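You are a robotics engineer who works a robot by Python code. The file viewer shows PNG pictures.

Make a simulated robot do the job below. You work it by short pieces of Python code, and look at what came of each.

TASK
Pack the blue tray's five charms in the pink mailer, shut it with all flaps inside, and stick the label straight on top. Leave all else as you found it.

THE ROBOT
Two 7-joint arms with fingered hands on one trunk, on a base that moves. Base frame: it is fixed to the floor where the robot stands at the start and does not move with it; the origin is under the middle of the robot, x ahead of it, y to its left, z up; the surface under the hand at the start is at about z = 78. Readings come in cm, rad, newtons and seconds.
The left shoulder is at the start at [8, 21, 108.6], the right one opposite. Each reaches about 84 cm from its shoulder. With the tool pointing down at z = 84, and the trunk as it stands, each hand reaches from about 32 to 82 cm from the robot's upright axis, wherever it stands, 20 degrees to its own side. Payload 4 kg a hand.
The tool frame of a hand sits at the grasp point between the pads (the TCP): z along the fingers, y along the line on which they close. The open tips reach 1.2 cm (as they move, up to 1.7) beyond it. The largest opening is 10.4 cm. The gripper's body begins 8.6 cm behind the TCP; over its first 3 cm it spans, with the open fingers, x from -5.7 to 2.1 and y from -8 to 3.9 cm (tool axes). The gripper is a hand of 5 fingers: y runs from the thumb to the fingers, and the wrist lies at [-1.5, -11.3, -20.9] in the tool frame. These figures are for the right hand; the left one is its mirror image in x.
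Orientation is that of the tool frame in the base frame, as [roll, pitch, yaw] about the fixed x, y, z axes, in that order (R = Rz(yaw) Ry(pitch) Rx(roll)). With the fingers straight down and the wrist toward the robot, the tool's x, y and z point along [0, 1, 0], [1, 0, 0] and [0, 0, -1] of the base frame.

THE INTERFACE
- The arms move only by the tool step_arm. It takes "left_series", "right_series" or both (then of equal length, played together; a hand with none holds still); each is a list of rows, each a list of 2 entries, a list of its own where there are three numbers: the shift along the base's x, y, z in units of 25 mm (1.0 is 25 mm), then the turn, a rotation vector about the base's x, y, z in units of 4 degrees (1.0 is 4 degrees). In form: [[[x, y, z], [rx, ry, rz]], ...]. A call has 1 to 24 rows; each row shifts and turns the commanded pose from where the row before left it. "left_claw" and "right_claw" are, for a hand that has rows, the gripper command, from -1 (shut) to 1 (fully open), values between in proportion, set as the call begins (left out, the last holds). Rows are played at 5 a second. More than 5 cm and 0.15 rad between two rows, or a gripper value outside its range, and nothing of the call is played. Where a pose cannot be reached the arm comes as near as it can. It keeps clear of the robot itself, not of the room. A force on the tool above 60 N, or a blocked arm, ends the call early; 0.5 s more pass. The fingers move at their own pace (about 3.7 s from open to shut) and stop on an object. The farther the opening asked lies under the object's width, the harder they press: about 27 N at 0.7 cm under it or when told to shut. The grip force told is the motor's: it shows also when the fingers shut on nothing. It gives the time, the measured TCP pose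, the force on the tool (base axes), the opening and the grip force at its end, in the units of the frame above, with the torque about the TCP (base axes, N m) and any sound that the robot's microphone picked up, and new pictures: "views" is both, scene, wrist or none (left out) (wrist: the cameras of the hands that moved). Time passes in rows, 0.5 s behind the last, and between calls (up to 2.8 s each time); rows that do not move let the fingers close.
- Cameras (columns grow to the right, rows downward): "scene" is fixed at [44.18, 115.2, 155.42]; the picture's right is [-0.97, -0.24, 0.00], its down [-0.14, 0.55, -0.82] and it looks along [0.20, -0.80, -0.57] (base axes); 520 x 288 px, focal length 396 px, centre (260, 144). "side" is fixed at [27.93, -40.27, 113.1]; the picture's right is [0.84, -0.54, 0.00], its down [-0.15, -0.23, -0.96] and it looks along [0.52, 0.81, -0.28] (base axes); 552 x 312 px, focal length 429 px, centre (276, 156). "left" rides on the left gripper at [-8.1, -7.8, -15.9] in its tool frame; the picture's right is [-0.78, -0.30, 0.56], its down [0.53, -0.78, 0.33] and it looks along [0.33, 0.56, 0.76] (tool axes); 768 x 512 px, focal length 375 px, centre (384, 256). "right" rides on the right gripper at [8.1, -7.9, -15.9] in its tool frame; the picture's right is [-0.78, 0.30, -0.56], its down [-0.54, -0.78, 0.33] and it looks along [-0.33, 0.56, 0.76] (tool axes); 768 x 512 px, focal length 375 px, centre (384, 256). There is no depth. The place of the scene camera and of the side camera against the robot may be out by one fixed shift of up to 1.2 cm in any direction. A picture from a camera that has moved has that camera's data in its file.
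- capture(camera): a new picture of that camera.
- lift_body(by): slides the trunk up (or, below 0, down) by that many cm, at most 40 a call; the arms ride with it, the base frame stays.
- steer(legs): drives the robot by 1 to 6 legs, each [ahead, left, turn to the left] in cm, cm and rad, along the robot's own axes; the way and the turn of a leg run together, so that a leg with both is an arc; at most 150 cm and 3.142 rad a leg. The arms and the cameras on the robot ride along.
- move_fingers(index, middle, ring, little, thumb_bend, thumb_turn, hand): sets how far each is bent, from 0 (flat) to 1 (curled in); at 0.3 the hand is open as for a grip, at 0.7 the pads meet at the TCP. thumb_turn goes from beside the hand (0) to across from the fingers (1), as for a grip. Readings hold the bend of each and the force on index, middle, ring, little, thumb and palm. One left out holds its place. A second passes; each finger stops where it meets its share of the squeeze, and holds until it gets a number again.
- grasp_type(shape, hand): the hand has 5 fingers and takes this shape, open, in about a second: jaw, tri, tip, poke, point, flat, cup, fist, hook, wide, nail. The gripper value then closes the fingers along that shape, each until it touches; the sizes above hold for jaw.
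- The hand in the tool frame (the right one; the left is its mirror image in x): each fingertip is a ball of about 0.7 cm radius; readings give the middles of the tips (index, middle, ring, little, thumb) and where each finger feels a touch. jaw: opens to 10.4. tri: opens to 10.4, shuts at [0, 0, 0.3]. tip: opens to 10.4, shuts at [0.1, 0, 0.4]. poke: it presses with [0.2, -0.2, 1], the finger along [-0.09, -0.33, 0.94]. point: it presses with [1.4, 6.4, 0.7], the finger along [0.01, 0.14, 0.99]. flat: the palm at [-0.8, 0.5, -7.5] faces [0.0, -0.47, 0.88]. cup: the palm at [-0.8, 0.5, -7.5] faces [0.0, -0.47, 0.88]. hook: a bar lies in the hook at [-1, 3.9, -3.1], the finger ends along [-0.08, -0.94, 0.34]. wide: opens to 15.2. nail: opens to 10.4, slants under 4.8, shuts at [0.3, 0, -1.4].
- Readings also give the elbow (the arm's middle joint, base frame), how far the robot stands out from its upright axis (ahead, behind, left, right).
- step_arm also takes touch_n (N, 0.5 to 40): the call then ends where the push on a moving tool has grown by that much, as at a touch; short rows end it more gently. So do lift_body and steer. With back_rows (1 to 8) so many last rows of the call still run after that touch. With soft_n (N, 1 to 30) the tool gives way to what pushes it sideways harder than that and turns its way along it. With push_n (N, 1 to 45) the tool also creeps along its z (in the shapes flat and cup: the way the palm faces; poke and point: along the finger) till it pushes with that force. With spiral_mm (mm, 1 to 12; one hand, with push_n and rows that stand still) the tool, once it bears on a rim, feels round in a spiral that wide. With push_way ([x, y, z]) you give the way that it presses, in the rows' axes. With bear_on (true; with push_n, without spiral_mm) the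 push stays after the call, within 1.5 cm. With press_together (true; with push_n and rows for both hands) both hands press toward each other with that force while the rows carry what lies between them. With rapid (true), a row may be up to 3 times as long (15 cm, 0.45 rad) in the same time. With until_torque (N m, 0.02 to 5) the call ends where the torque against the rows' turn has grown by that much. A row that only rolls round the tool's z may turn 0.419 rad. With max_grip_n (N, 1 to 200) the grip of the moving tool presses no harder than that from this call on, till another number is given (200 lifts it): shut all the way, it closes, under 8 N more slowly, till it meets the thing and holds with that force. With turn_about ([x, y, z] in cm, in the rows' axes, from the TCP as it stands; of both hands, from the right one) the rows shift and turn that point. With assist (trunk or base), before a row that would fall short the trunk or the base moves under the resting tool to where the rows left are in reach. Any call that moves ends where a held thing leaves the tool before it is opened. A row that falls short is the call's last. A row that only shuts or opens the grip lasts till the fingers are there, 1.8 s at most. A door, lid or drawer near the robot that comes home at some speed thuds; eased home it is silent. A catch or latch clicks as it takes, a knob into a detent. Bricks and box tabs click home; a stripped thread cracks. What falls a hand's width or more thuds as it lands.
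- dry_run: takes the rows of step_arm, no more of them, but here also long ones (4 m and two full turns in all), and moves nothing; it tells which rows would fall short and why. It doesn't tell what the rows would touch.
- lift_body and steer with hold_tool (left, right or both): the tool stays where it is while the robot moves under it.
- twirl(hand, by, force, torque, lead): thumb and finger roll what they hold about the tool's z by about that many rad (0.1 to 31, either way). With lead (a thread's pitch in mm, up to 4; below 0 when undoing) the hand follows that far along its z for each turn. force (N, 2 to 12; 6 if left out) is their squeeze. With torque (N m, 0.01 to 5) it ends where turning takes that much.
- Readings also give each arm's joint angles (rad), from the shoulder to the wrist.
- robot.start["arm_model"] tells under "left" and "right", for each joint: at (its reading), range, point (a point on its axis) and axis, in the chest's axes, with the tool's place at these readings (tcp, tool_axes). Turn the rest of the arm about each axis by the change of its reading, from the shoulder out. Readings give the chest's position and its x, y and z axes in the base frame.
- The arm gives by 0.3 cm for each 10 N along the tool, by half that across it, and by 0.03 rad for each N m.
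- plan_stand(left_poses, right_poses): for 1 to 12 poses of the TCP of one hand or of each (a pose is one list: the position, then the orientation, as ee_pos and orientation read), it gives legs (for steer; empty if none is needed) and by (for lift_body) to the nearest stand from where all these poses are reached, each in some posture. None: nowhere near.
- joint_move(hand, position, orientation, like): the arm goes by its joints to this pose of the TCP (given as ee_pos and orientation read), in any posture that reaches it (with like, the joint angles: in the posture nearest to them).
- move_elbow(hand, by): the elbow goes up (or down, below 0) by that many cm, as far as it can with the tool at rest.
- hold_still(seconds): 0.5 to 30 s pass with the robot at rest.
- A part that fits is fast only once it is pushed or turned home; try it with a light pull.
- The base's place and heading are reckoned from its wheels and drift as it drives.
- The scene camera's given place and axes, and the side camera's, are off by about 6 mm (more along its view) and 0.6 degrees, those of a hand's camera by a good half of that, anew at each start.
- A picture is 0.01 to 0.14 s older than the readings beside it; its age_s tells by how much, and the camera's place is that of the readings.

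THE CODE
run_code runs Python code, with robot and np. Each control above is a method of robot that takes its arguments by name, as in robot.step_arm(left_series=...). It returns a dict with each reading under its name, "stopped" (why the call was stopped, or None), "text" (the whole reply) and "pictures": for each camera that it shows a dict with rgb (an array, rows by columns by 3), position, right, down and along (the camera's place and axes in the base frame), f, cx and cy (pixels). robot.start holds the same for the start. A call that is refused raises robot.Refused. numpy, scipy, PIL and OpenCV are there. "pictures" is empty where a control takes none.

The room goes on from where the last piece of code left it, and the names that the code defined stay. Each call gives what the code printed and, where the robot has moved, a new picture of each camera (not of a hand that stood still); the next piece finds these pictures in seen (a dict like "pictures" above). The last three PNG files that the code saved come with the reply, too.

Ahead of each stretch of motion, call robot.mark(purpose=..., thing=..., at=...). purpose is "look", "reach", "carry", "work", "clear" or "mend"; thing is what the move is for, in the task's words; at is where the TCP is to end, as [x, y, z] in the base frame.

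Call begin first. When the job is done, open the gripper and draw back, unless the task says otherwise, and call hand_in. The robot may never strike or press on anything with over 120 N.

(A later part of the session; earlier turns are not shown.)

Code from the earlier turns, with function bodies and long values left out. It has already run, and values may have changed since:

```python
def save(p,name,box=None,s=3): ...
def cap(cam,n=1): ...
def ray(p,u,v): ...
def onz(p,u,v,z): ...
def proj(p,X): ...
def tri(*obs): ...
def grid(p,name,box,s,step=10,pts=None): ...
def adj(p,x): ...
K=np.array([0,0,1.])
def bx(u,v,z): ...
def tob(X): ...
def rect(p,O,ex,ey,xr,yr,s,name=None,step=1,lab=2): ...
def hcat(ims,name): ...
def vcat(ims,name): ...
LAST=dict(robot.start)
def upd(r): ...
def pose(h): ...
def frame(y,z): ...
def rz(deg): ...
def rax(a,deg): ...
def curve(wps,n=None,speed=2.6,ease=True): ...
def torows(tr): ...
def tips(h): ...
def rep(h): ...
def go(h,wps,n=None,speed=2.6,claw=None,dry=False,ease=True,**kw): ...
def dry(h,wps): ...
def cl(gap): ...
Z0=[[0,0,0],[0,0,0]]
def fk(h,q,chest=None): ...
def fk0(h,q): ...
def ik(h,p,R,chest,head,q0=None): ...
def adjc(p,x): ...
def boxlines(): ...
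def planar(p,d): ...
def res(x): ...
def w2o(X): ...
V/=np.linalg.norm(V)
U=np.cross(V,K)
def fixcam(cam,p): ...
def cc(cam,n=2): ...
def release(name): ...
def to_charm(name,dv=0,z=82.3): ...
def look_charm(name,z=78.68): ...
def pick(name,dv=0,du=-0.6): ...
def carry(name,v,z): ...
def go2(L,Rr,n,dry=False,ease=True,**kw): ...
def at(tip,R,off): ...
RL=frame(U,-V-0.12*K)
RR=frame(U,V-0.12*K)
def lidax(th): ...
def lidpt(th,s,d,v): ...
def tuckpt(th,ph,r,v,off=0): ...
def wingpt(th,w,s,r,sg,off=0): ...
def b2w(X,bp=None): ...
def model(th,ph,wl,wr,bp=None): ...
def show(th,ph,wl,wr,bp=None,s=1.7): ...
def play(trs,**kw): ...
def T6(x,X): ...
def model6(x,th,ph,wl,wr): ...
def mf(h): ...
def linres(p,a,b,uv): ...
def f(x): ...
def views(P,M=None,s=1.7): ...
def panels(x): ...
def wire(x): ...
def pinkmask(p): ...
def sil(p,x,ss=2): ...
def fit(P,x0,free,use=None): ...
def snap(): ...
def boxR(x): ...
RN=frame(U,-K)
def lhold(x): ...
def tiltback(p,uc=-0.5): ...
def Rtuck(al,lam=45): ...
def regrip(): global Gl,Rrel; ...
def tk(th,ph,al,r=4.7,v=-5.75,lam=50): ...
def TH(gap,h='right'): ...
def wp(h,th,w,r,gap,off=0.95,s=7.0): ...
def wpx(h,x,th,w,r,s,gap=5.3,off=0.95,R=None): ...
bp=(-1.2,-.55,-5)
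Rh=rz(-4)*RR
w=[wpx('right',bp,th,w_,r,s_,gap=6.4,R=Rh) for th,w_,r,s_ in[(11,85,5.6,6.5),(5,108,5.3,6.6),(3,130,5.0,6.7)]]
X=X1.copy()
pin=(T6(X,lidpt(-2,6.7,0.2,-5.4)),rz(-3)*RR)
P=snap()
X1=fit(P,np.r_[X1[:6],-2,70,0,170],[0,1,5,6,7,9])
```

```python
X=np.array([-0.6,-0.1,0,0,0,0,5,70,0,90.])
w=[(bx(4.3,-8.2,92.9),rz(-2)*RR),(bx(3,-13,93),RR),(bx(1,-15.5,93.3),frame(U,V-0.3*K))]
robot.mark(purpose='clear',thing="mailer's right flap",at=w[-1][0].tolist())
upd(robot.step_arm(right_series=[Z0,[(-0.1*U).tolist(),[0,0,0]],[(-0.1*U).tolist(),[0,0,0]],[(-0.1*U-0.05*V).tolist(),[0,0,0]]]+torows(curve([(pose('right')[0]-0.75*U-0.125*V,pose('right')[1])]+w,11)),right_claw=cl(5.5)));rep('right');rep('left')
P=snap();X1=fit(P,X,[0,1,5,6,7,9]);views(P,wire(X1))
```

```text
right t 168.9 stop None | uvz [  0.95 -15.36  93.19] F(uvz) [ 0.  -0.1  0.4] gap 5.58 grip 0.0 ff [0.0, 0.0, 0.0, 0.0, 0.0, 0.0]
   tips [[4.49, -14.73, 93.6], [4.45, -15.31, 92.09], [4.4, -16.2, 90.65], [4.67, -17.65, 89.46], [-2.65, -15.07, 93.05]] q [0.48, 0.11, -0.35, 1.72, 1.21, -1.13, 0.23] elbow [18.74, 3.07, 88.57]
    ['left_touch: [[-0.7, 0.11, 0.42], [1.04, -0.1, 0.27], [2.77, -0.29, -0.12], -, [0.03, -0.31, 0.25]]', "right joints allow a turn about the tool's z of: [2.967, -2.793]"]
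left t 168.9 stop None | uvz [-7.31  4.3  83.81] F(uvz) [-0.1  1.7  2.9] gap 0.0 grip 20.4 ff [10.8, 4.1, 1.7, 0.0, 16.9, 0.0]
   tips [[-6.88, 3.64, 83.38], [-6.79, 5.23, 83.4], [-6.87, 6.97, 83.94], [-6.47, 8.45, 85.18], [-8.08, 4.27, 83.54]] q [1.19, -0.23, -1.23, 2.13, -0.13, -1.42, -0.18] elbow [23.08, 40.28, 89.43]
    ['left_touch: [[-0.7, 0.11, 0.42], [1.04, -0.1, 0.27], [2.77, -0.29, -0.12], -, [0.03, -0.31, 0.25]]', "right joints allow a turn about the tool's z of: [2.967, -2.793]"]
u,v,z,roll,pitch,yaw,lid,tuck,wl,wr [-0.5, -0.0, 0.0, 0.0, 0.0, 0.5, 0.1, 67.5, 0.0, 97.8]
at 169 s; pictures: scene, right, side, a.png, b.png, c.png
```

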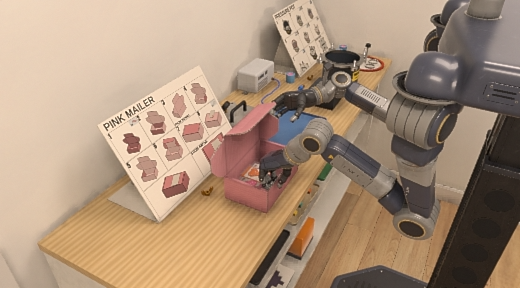

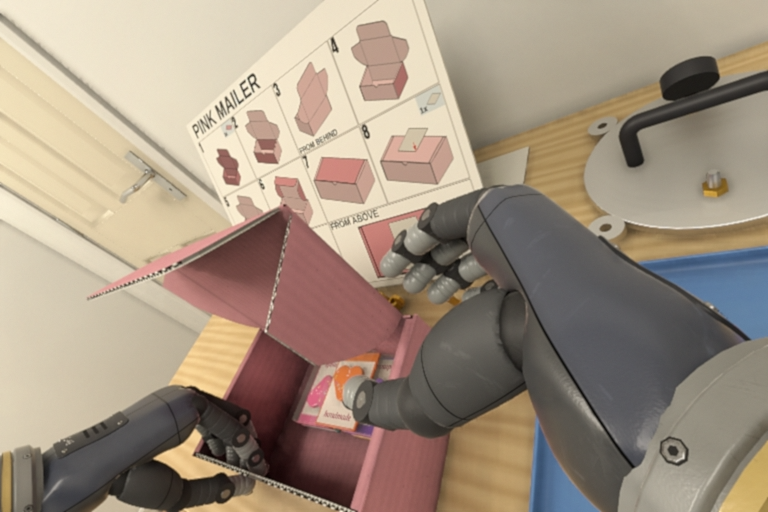

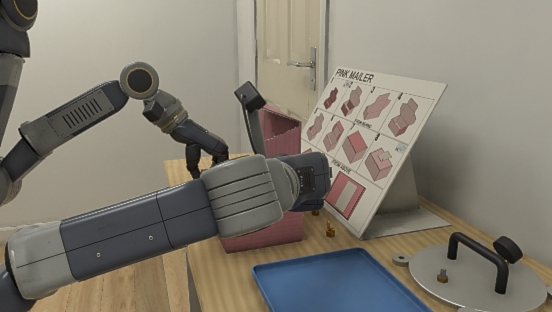

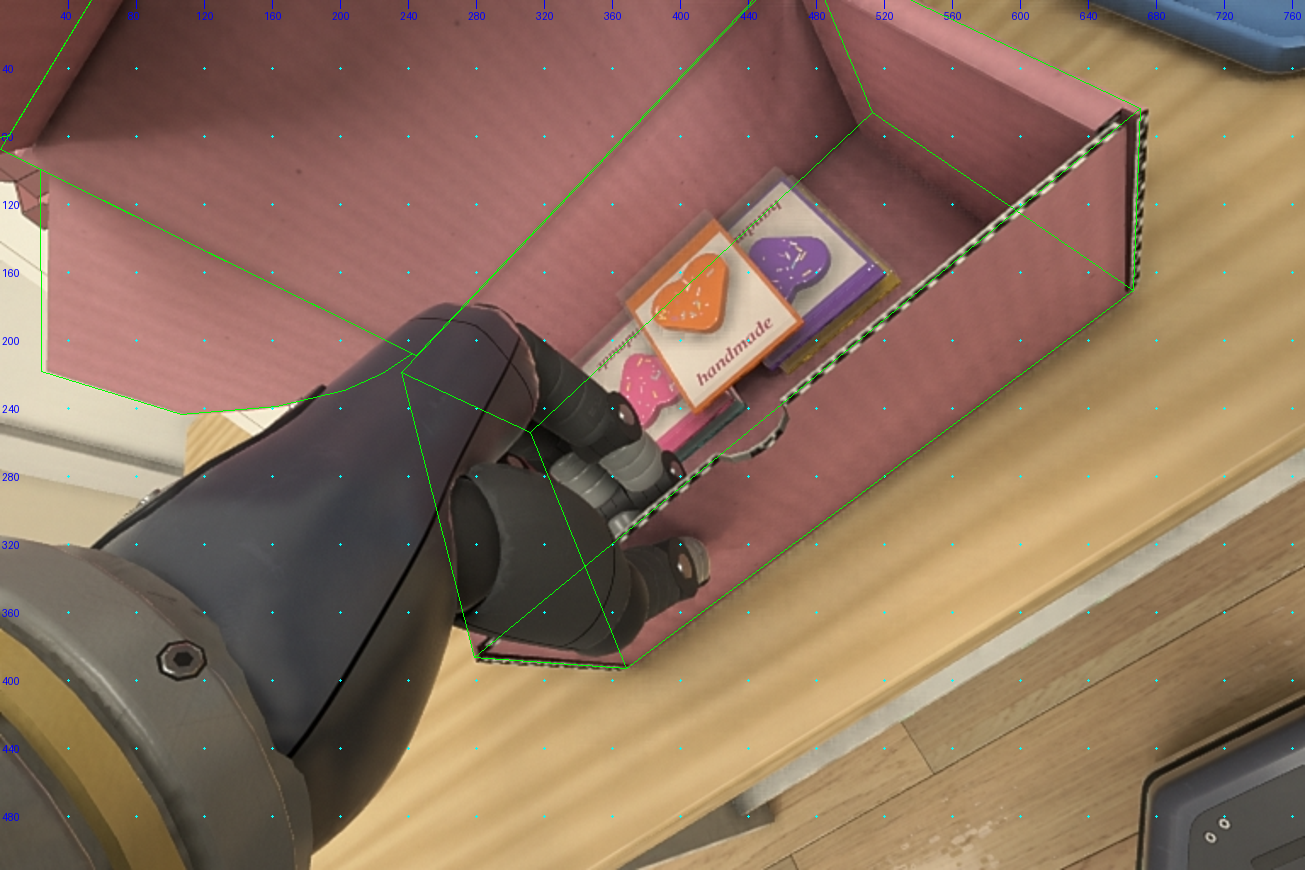

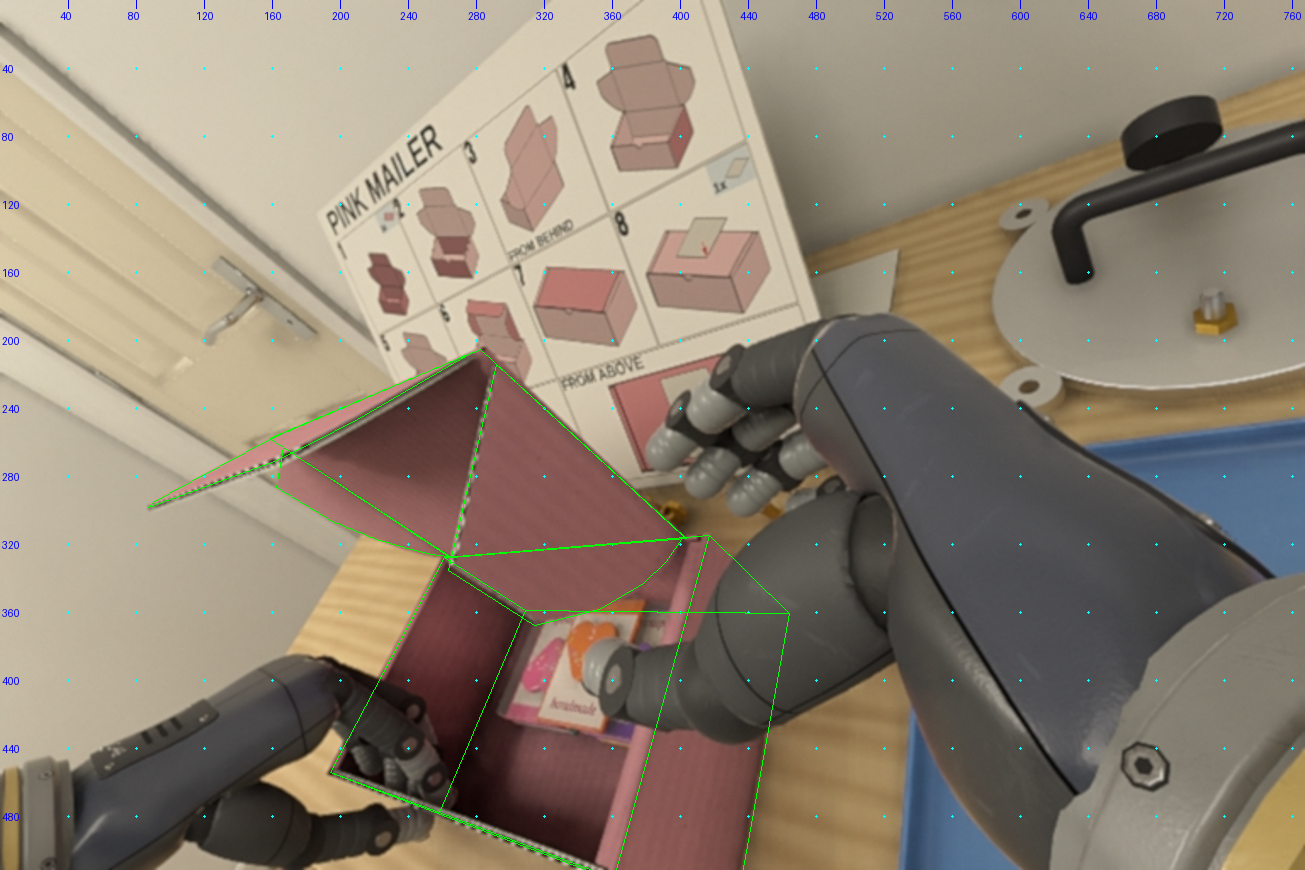

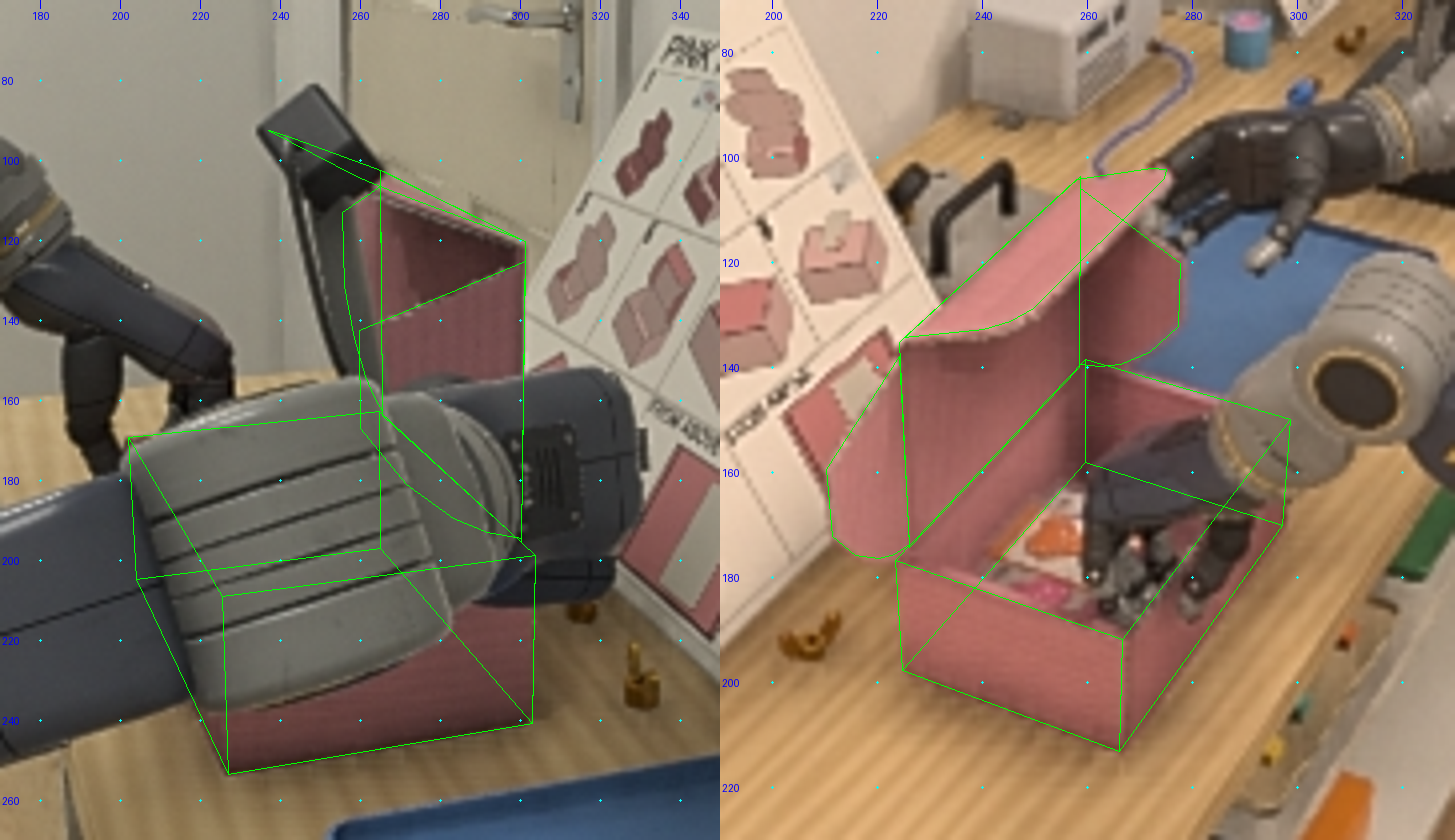

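```python
X=X1.copy()
bp=(X[0],X[1],X[5]);p,R=pose('left')
Lw=[(p+5.5*K,R),(bx(-5,14.5,92.5),frame(U,-K-0.55*V)),(bx(3,20.3,92.8),frame(U,-V-0.4*K)),wpx('left',bp,0,0,9.3,6.5,off=2.2),wpx('left',bp,0,0,6.0,6.5,off=2.0)]
Rhold=rz(6+X[5])*RN
Rw=[(bx(-6.5,-13,92),frame(U,V-0.9*K)),(T6(X,(-6.7,-4.1,89)),Rhold),(T6(X,(-6.7,-4.1,84.1)),Rhold)]
go2(Lw,Rw,24,dry=True)
robot.mark(purpose='clear',thing='pink mailer',at=Lw[0][0].tolist())
upd(robot.step_arm(left_series=[Z0],left_claw=cl(2.0)))
robot.mark(purpose='reach',thing="mailer's left flap",at=Lw[-1][0].tolist())
go2(Lw,Rw,24,left_claw=cl(5.3),right_claw=cl(2.6))
```

```text
left_series max step 2.84330401291373 0.10062061204642327
right_series max step 1.406062072168183 0.0804249094610443
every row is in reach
left fingertips at the last pose, as now bent (base frame): [[80.1, 37.1, 93.2], [80.1, 37.4, 91.6], [80.0, 38.0, 90.0], [80.6, 39.3, 88.6], [78.9, 37.5, 92.7]]
right fingertips at the last pose, as now bent (base frame): [[60.3, 22.8, 83.7], [60.0, 21.1, 83.7], [59.8, 19.5, 84.1], [59.8, 17.9, 85.3], [53.2, 23.2, 83.9]]
left t 176.3 stop None | uvz [11.26 16.06 92.61] F(uvz) [-0.4  0.5  0. ] gap 5.26 grip 0.0 ff [0.1, 0.1, 0.0, 0.0, 0.0, 0.0]
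   tips [[14.53, 15.62, 93.17], [14.72, 15.8, 91.44], [14.69, 16.36, 89.98], [14.9, 17.73, 88.57], [7.8, 15.78, 92.58]] q [0.83, 0.7, -0.52, 0.85, 1.82, -1.35, -0.14] elbow [43.72, 55.96, 94.41]
    ["left joints allow a turn about the tool's z of: [0.698, -1.92]", "right joints allow a turn about the tool's z of: [0.698, -4.014]"]
right t 176.3 stop None | uvz [-7.15 -4.01 84.19] F(uvz) [-1.  -0.2  0.1] gap 2.5 grip 0.1 ff [0.0, 0.1, 0.0, 0.1, 0.0, 0.1]
   tips [[-5.2, -3.22, 83.79], [-5.02, -4.95, 83.78], [-4.7, -6.47, 84.15], [-4.42, -7.95, 85.35], [-9.31, -4.25, 83.95]] q [-0.11, 0.44, -0.95, 1.77, -0.17, -1.64, 0.92] elbow [29.93, 1.33, 90.96]
    ["left joints allow a turn about the tool's z of: [0.698, -1.92]", "right joints allow a turn about the tool's z of: [0.698, -4.014]"]
at 176 s; pictures: scene, right, left, side
```

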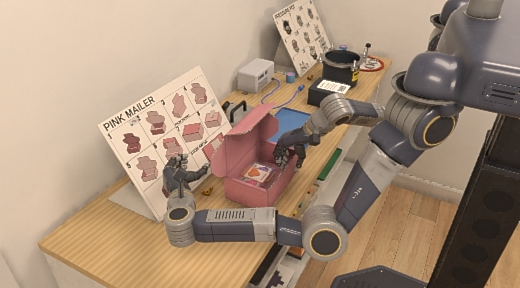

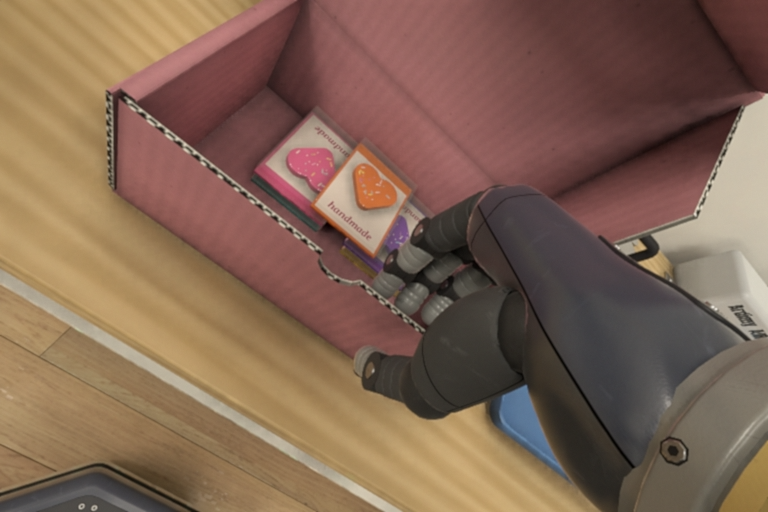

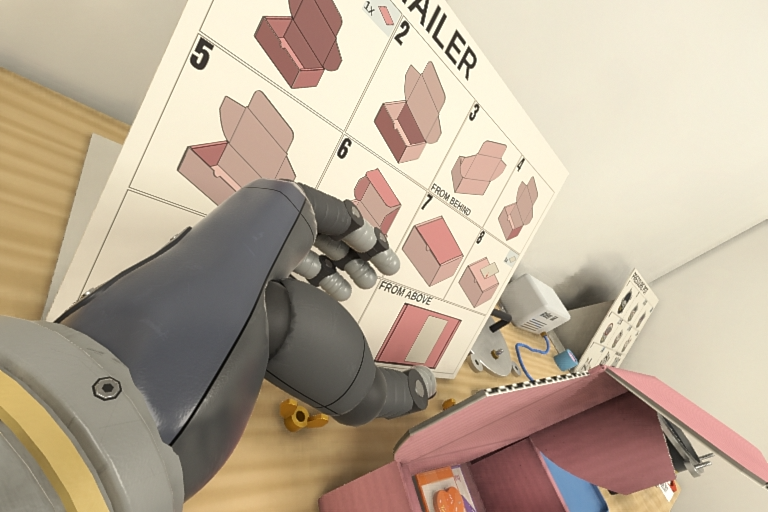

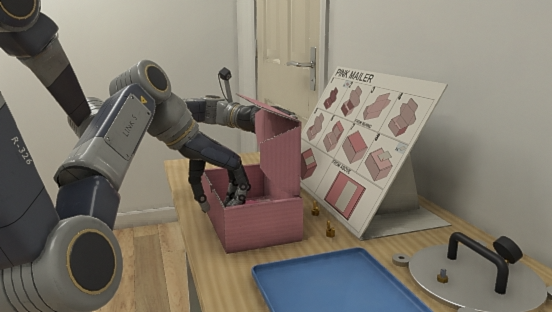

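```python
upd(robot.step_arm(right_series=[Z0],right_claw=-1,max_grip_n=20));rep('right')
robot.mark(purpose='work',thing="mailer's left flap",at=T6(X,lidpt(0,6.7,0.2,5.4)).tolist())
w=[wpx('left',(-0.8,.2,2.2),9,7,6.0,6.5,off=1.1),wpx('left',(-1.05,.4,3.9),18,28,6.0,6.5),wpx('left',(-1.2,.6,5.4),18,60,5.8,6.4)]
p,R=pose('right')
tl=curve([pose('left')]+w,12)[1:]
play({'left':tl,'right':[(p-K*0.25*min(1,(i+1)/3),R) for i in range(12)]})
P=snap();X1=fit(P,[-1.2,.6,0,0,0,5,18,69,60,98],[0,1,5,6,7,8,9]);views(P,wire(X1))
```

```text
right t 178.5 stop None | uvz [-7.04 -4.28 84.25] F(uvz) [1.2 0.7 0.1] gap 0.01 grip 19.8 ff [11.1, 2.9, 3.2, 0.1, 17.1, 0.0]
   tips [[-6.67, -3.93, 83.83], [-6.51, -5.37, 83.96], [-6.51, -6.91, 84.15], [-6.35, -8.45, 85.46], [-7.83, -4.38, 84.04]] q [-0.1, 0.43, -0.95, 1.78, -0.17, -1.63, 0.91] elbow [29.32, 1.38, 90.83]
    ['left_mean force: [0.11, -0.12, -0.18]', 'right_mean force: [0.08, 0.11, -0.16]', 'right_touch: [[0.27, -0.02, 0.43], [-1.11, -0.15, 0.21], [-2.66, -0.31, 0.06], -, [-0.02, -0.39, 0.2]]', "right joints allow a turn about the tool's z of: [0.698, -4.014]"]
left t 181.9 stop None | uvz [ 1.21 14.18 90.84] F(uvz) [-0.5 -0.   0.6] gap 5.36 grip 0.0 ff [0.1, 0.0, 0.1, 0.0, 0.1, 0.1]
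   tips [[4.48, 13.72, 91.39], [4.66, 13.9, 89.66], [4.64, 14.46, 88.21], [4.86, 15.84, 86.79], [-2.3, 13.89, 90.74]] q [1.1, 0.38, -0.57, 1.25, 1.67, -1.48, -0.07] elbow [34.57, 53.12, 90.01]
    ['right_touch: [[0.24, -0.09, 0.49], [-1.0, -0.16, 0.23], [-2.67, -0.32, 0.1], -, [-0.07, -0.4, 0.19]]', "left joints allow a turn about the tool's z of: [1.222, -2.443]", "right joints allow a turn about the tool's z of: [0.698, -4.014]"]
right t 181.9 stop None | uvz [-7.19 -4.31 84.04] F(uvz) [-0.6 -0.5  3.7] gap 0.01 grip 19.6 ff [10.6, 2.6, 4.8, 0.2, 19.3, 0.0]
   tips [[-6.98, -3.92, 83.63], [-6.71, -5.4, 83.81], [-6.66, -7.03, 83.9], [-6.5, -8.48, 85.25], [-8.01, -4.53, 83.78]] q [-0.1, 0.43, -0.95, 1.77, -0.17, -1.63, 0.9] elbow [29.19, 1.26, 90.94]
    ['right_touch: [[0.24, -0.09, 0.49], [-1.0, -0.16, 0.23], [-2.67, -0.32, 0.1], -, [-0.07, -0.4, 0.19]]', "left joints allow a turn about the tool's z of: [1.222, -2.443]", "right joints allow a turn about the tool's z of: [0.698, -4.014]"]
u,v,z,roll,pitch,yaw,lid,tuck,wl,wr [-0.8, 0.0, 0.0, 0.0, 0.0, 2.6, 4.8, 70.4, 81.7, 92.3]
at 182 s; pictures: scene, right, left, side, a.png, b.png, c.png
```

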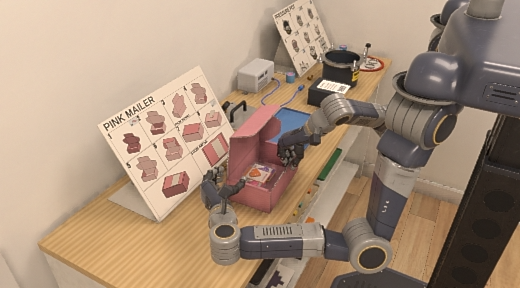

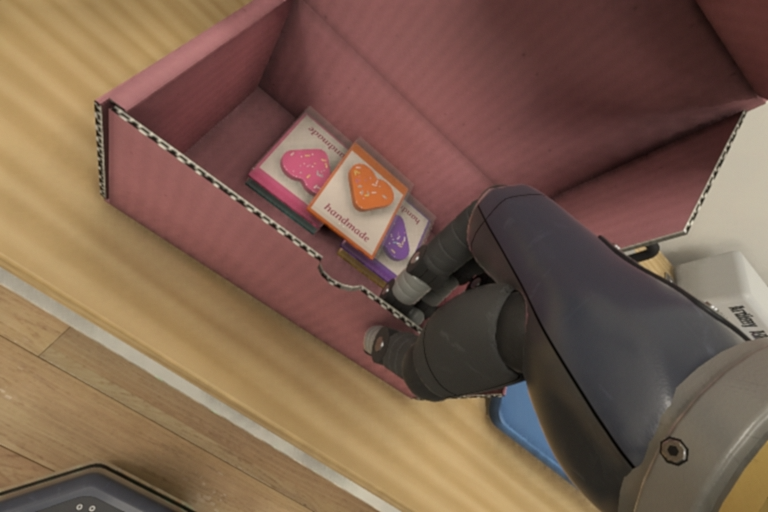

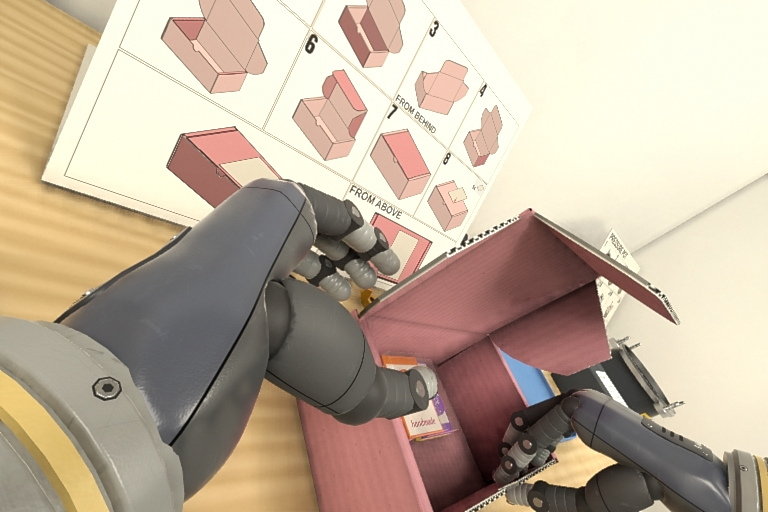

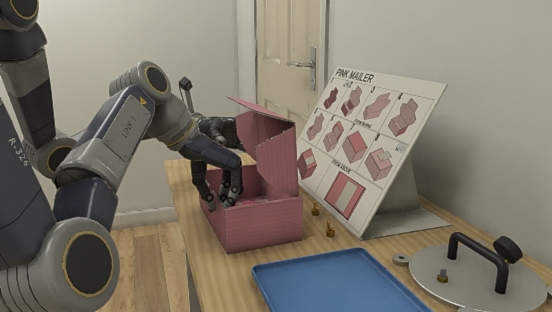

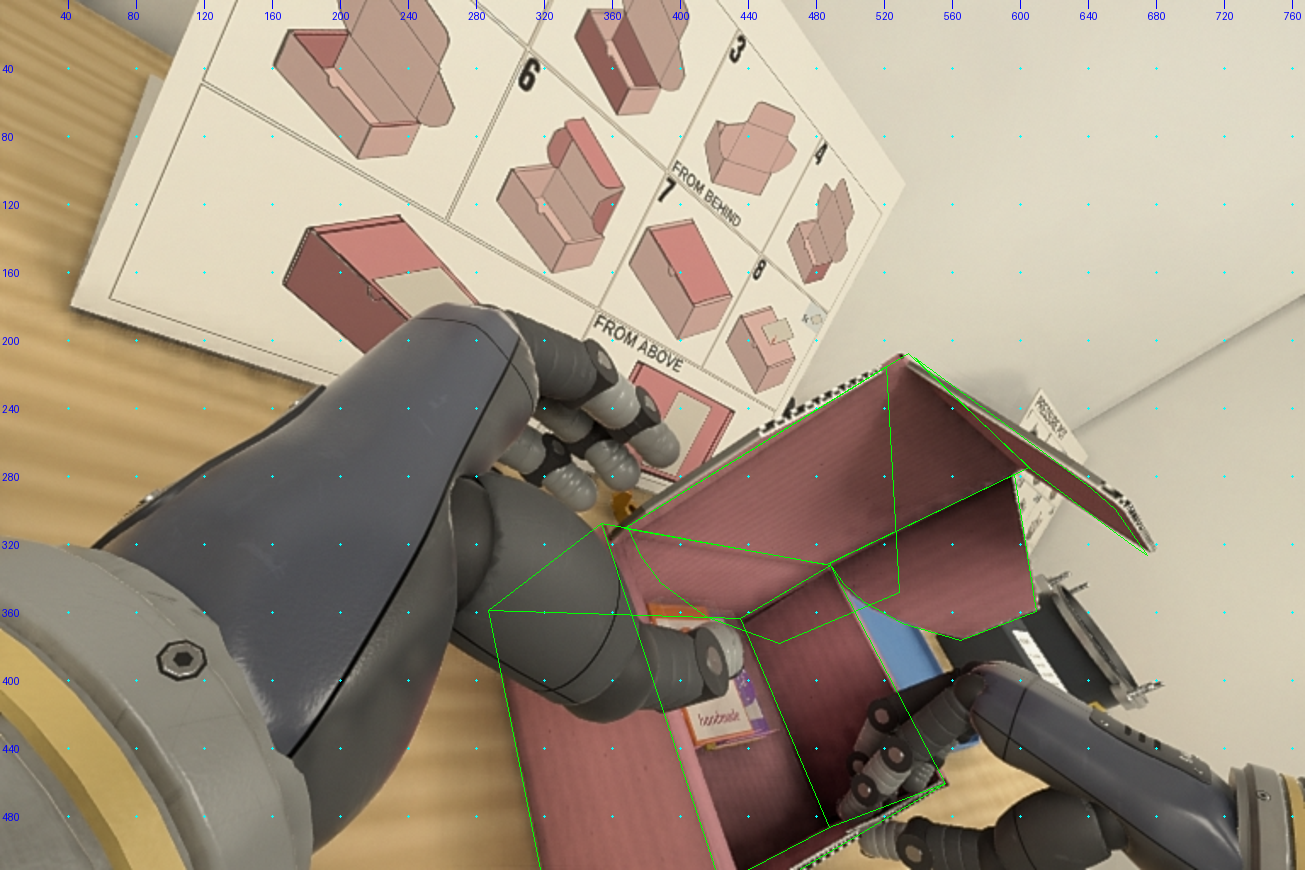

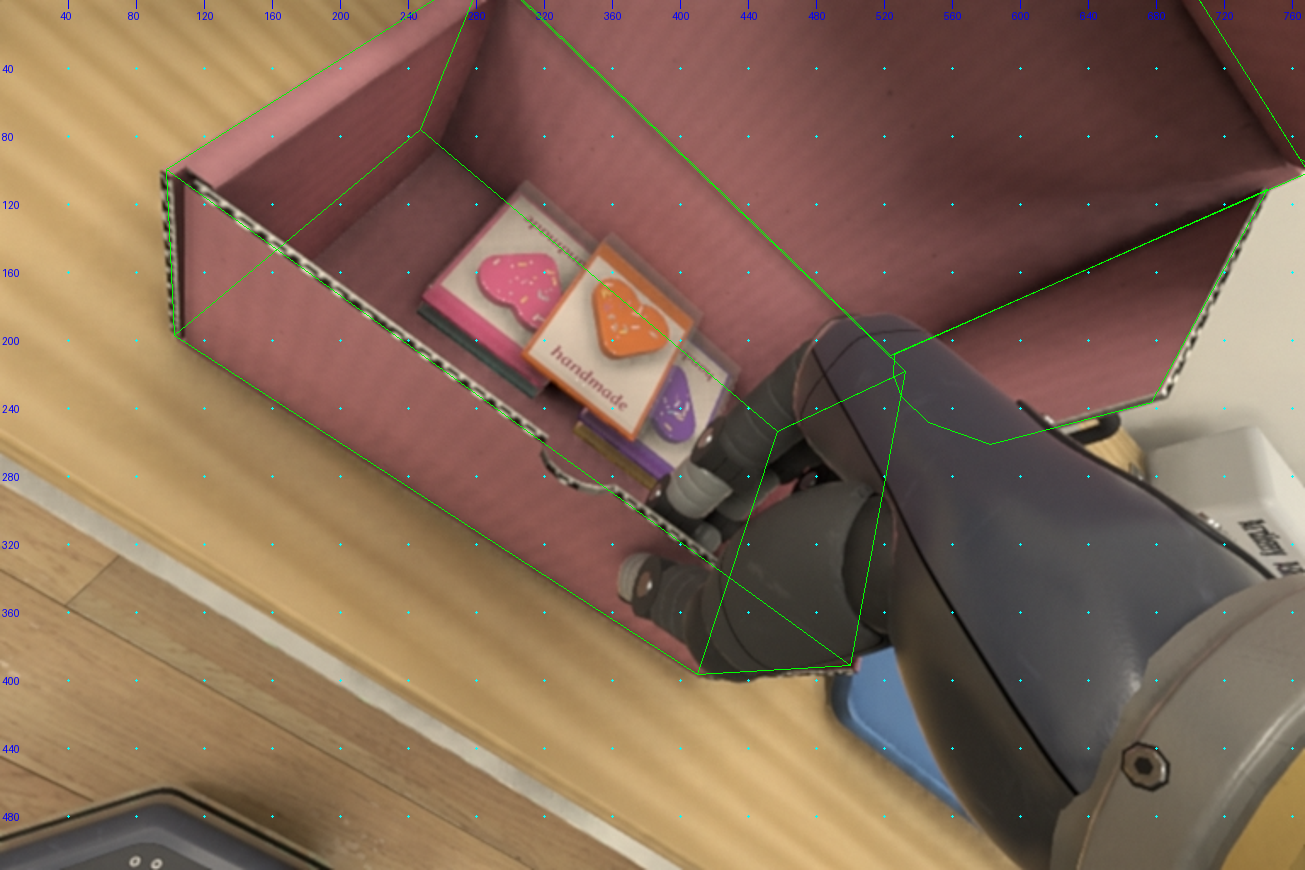

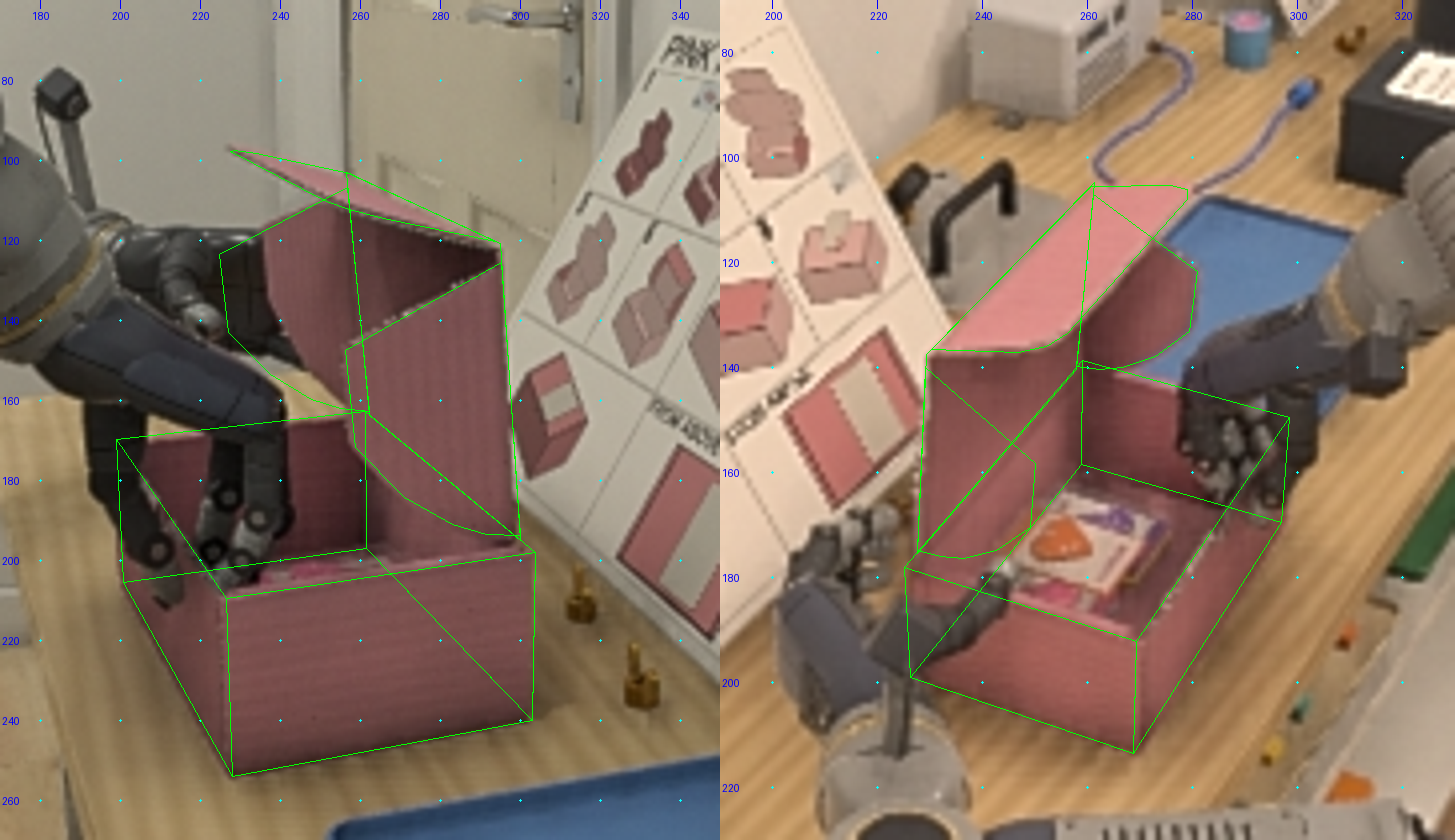

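```python
X=fit(P,np.r_[X1[:8],28,93],[0,1,5,6,8,9]);bp=(X[0],X[1],X[5]);wl=X[8];th=X[6]
RL2=rz(3)*RL
w=[wpx('left',bp,th,wl,8.9,6.8,off=-1.8,R=RL2),wpx('left',bp,th,wl,8.7,6.8,off=1.4,R=RL2),wpx('left',bp,th,wl,5.4,6.8,off=1.5,R=RL2)]
print([tob(a+b.apply(TH(5.3))).round(1) for a,b in w])
robot.mark(purpose='mend',thing="mailer's left flap",at=w[-1][0].tolist())
go('left',w,n=9)
robot.mark(purpose='work',thing="mailer's left flap",at=T6(X,lidpt(0,6.7,0.2,5.4)).tolist())
w=[wpx('left',(-0.9,.1,3.3),9,45,5.3,6.8,R=RL2),wpx('left',(-0.9,.1,3.3),9,72,5.1,6.8,R=RL2)]
go('left',w,n=6)
P=snap();X1=fit(P,[-0.9,.1,0,0,0,3.3,9,69,72,93],[0,1,5,6,8]);views(P,wire(X1))
```

```text
u,v,z,roll,pitch,yaw,lid,tuck,wl,wr [-0.8, -0.0, 0.0, 0.0, 0.0, 2.6, 4.9, 70.4, 32.6, 93.2]
[array([-1.8, 16.2, 92.4]), array([ 0.9, 17.9, 92.6]), array([ 2.9, 15.3, 92.8])]
left t 184.1 stop None | uvz [ 6.25 15.71 92.85] F(uvz) [-0.1  0.5 -0.6] gap 5.35 grip 0.1 ff [0.0, 0.0, 0.0, 0.1, 0.3, 0.0]
   tips [[9.54, 15.41, 93.39], [9.71, 15.59, 91.66], [9.65, 16.15, 90.2], [9.79, 17.53, 88.79], [2.84, 15.2, 92.84]] q [1.0, 0.51, -0.56, 1.14, 1.73, -1.36, -0.04] elbow [38.18, 54.95, 91.39]
    ['right_touch: [[0.29, -0.13, 0.37], [-1.01, -0.22, 0.13], [-2.7, -0.27, 0.16], -, [-0.1, -0.44, 0.19]]', "left joints allow a turn about the tool's z of: [1.047, -2.094]"]
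left t 185.8 stop None | uvz [ 2.8  13.02 92.06] F(uvz) [ 1.5  0.5 -0.5] gap 5.28 grip 0.0 ff [0.0, 0.0, 0.1, 0.0, 1.6, 0.0]
   tips [[6.09, 12.73, 92.6], [6.26, 12.92, 90.87], [6.2, 13.47, 89.41], [6.34, 14.85, 87.99], [-0.61, 12.62, 91.97]] q [1.07, 0.35, -0.58, 1.32, 1.65, -1.38, -0.0] elbow [34.44, 52.38, 89.78]
    ['left_touch: [-, -, -, -, [-0.28, -3.84, 1.18]]', 'right_touch: [[0.24, -0.1, 0.36], [-1.02, -0.21, 0.18], [-2.64, -0.33, 0.12], -, [-0.15, -0.38, 0.18]]', "left joints allow a turn about the tool's z of: [1.222, -2.443]"]
u,v,z,roll,pitch,yaw,lid,tuck,wl,wr [-0.9, -0.0, 0.0, 0.0, 0.0, 2.4, 11.3, 69.0, 76.7, 93.0]
at 186 s; pictures: scene, left, side, a.png, b.png, c.png
```

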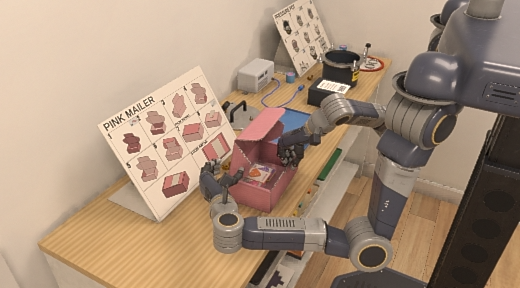

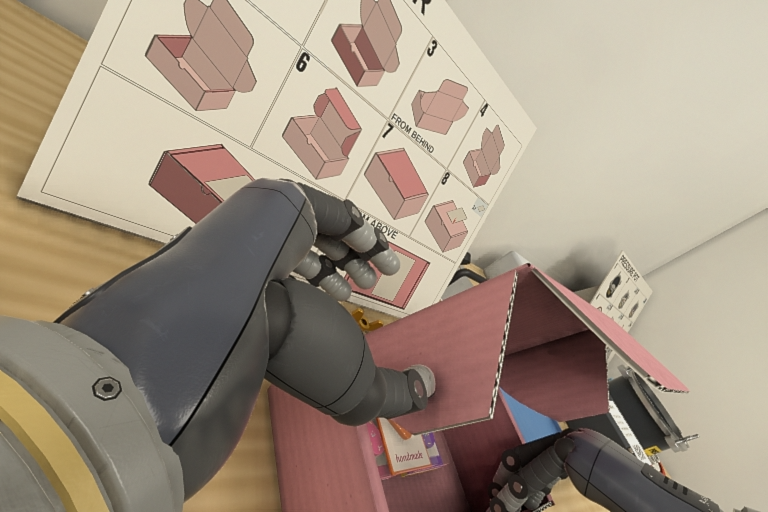

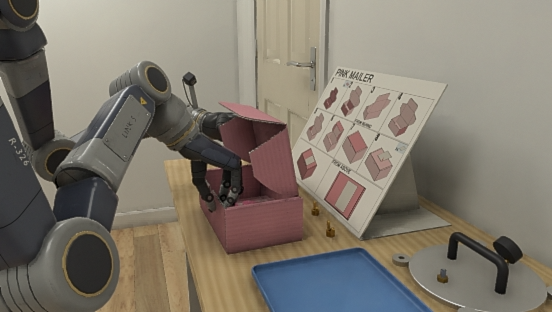

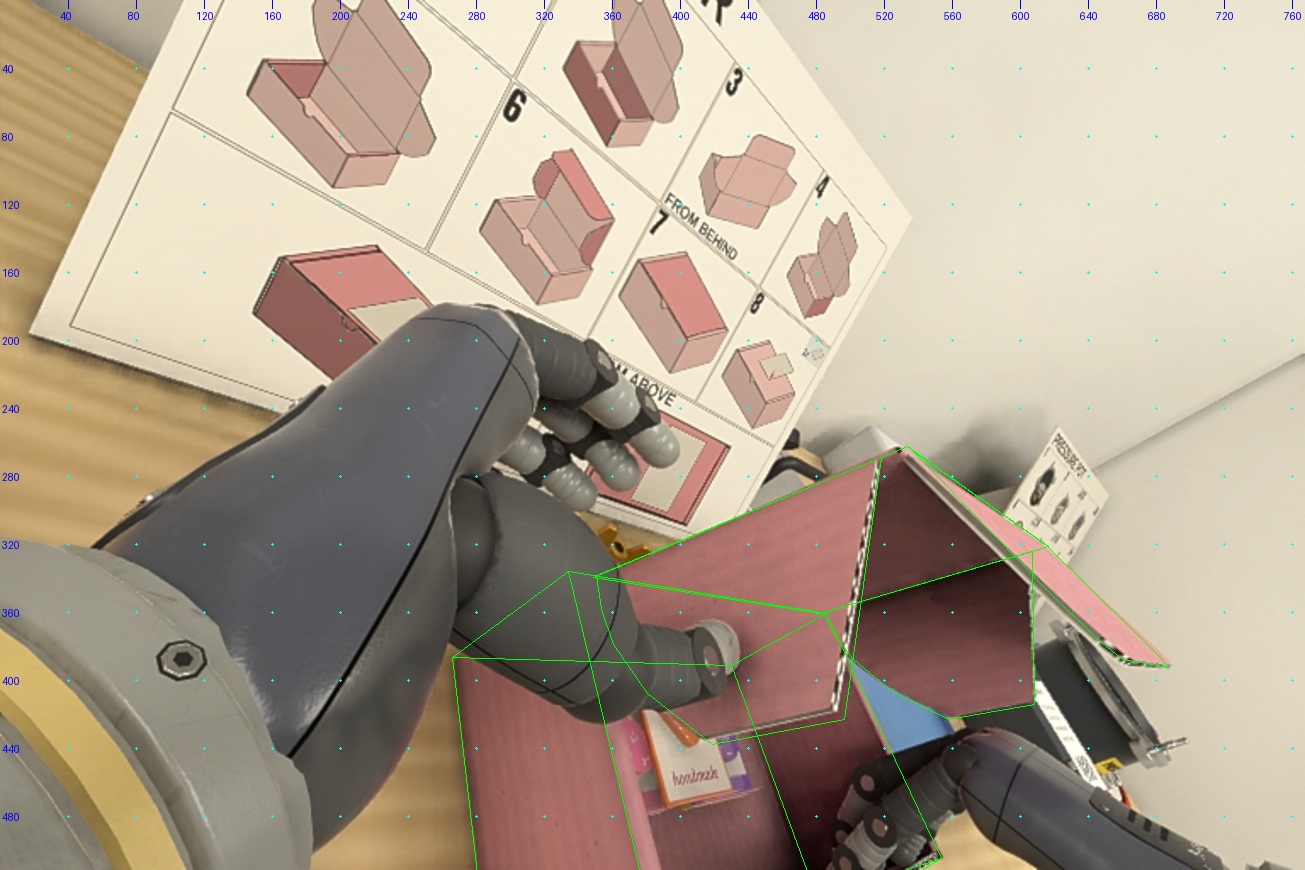

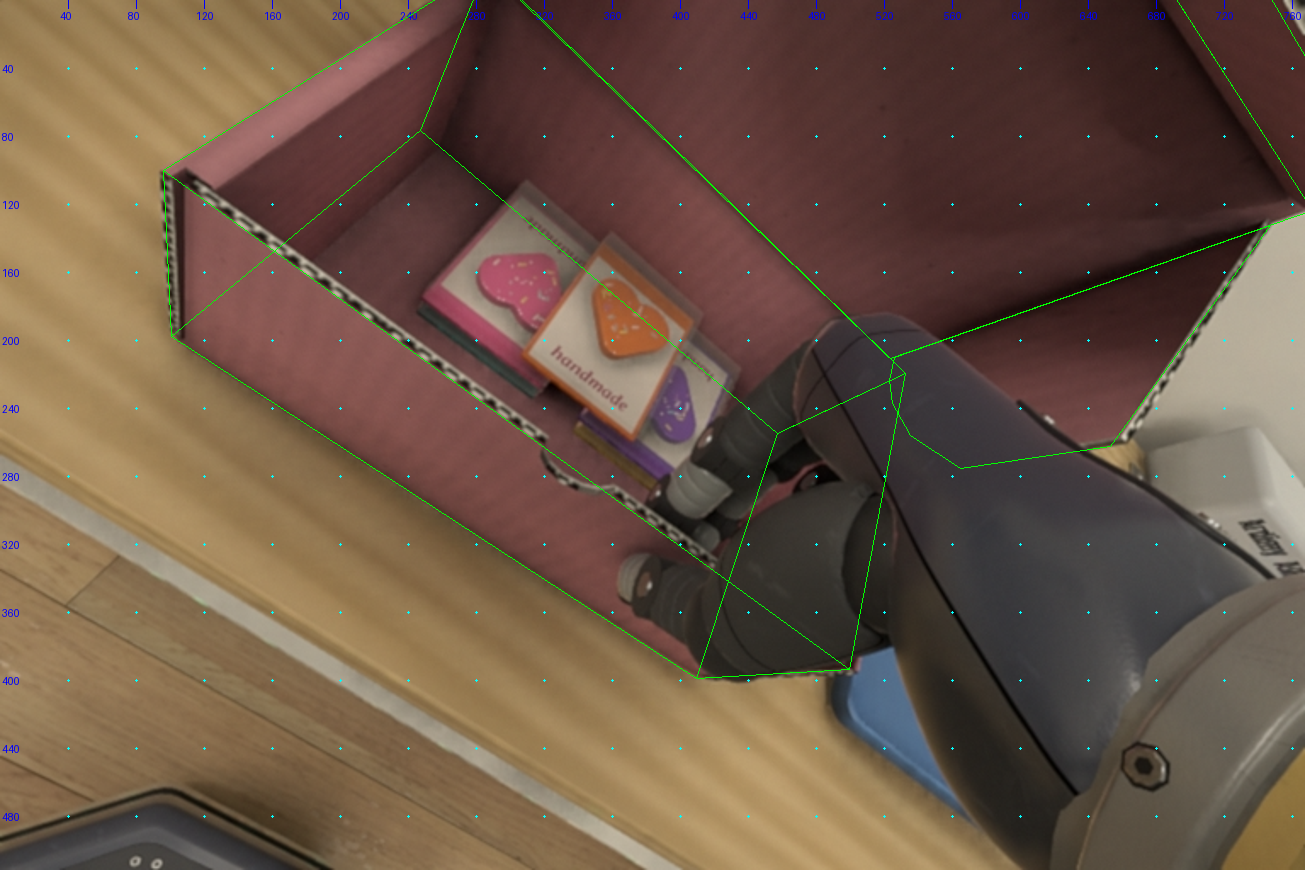

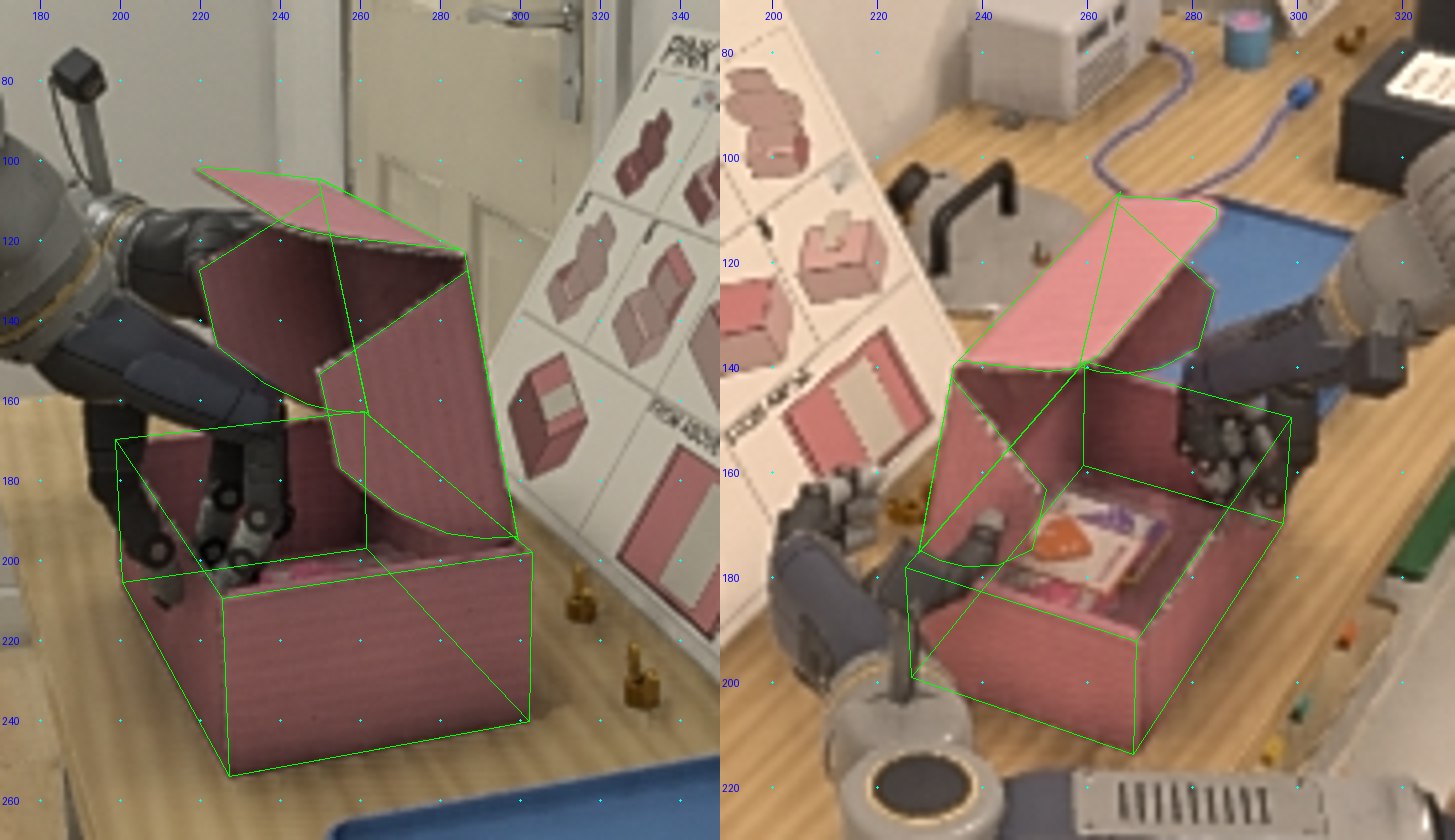

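```python
X=X1.copy();bp=(X[0],X[1],X[5])
w=[wpx('left',bp,7,100,4.9,6.8,gap=6.0,R=RL2),wpx('left',bp,3,128,4.7,6.8,gap=6.2,R=RL2)]
go('left',w,n=6,claw=cl(6.2))
if LAST['left_finger forces'][4]>0.6:
    pin=(T6(X,lidpt(-1,6.8,0.2,5.4)),RL2)
    rows=torows(curve([pose('left'),pin],9))+[Z0]*5
    upd(robot.step_arm(left_series=rows,left_claw=-1,max_grip_n=12));rep('left')
```

```text
left t 187.5 stop None | uvz [ 4.59  7.99 92.81] F(uvz) [-0.6  1.1  1.8] gap 6.19 grip 0.1 ff [0.0, 0.0, 0.0, 0.0, 1.6, 0.1]
   tips [[8.48, 7.72, 93.42], [8.38, 7.88, 91.62], [8.46, 8.55, 90.06], [8.53, 9.91, 88.69], [0.66, 7.41, 92.91]] q [0.97, 0.31, -0.6, 1.39, 1.62, -1.24, 0.04] elbow [34.17, 51.13, 89.45]
    ['left_touch: [-, -, -, -, [-0.07, -3.71, 0.86]]', 'right_touch: [[0.64, -0.16, 0.38], [-1.09, -0.33, 0.32], [-2.67, -0.42, 0.05], -, [-0.13, -0.33, 0.35]]', "left joints allow a turn about the tool's z of: [1.396, -2.618]"]
left t 191.1 stop None | uvz [ 5.4   5.65 92.94] F(uvz) [0.6 0.7 0.2] gap 1.3 grip 11.8 ff [4.5, 1.8, 0.0, 0.1, 5.3, 0.0]
   tips [[6.17, 5.29, 93.46], [6.42, 5.57, 91.86], [6.98, 6.06, 90.24], [7.0, 7.43, 88.9], [4.37, 5.48, 92.87]] q [0.92, 0.3, -0.62, 1.41, 1.61, -1.18, 0.06] elbow [34.06, 50.53, 89.46]
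    ['left_mean force: [1.28, 0.61, -0.09]', 'left_touch: [[-0.49, 0.16, 0.21], [1.2, 0.48, 0.17], -, -, [-0.08, -0.56, 0.18]]', 'right_mean force: [0.41, 0.04, 3.39]', 'right_touch: [[0.74, 0.06, 0.5], [-1.12, -0.22, 0.3], [-2.68, -0.41, -0.03], -, [-0.04, -0.33, 0.09]]', "left joints allow a turn about the tool's z of: [1.571, -2.618]"]
at 191 s; pictures: scene, left, side
```

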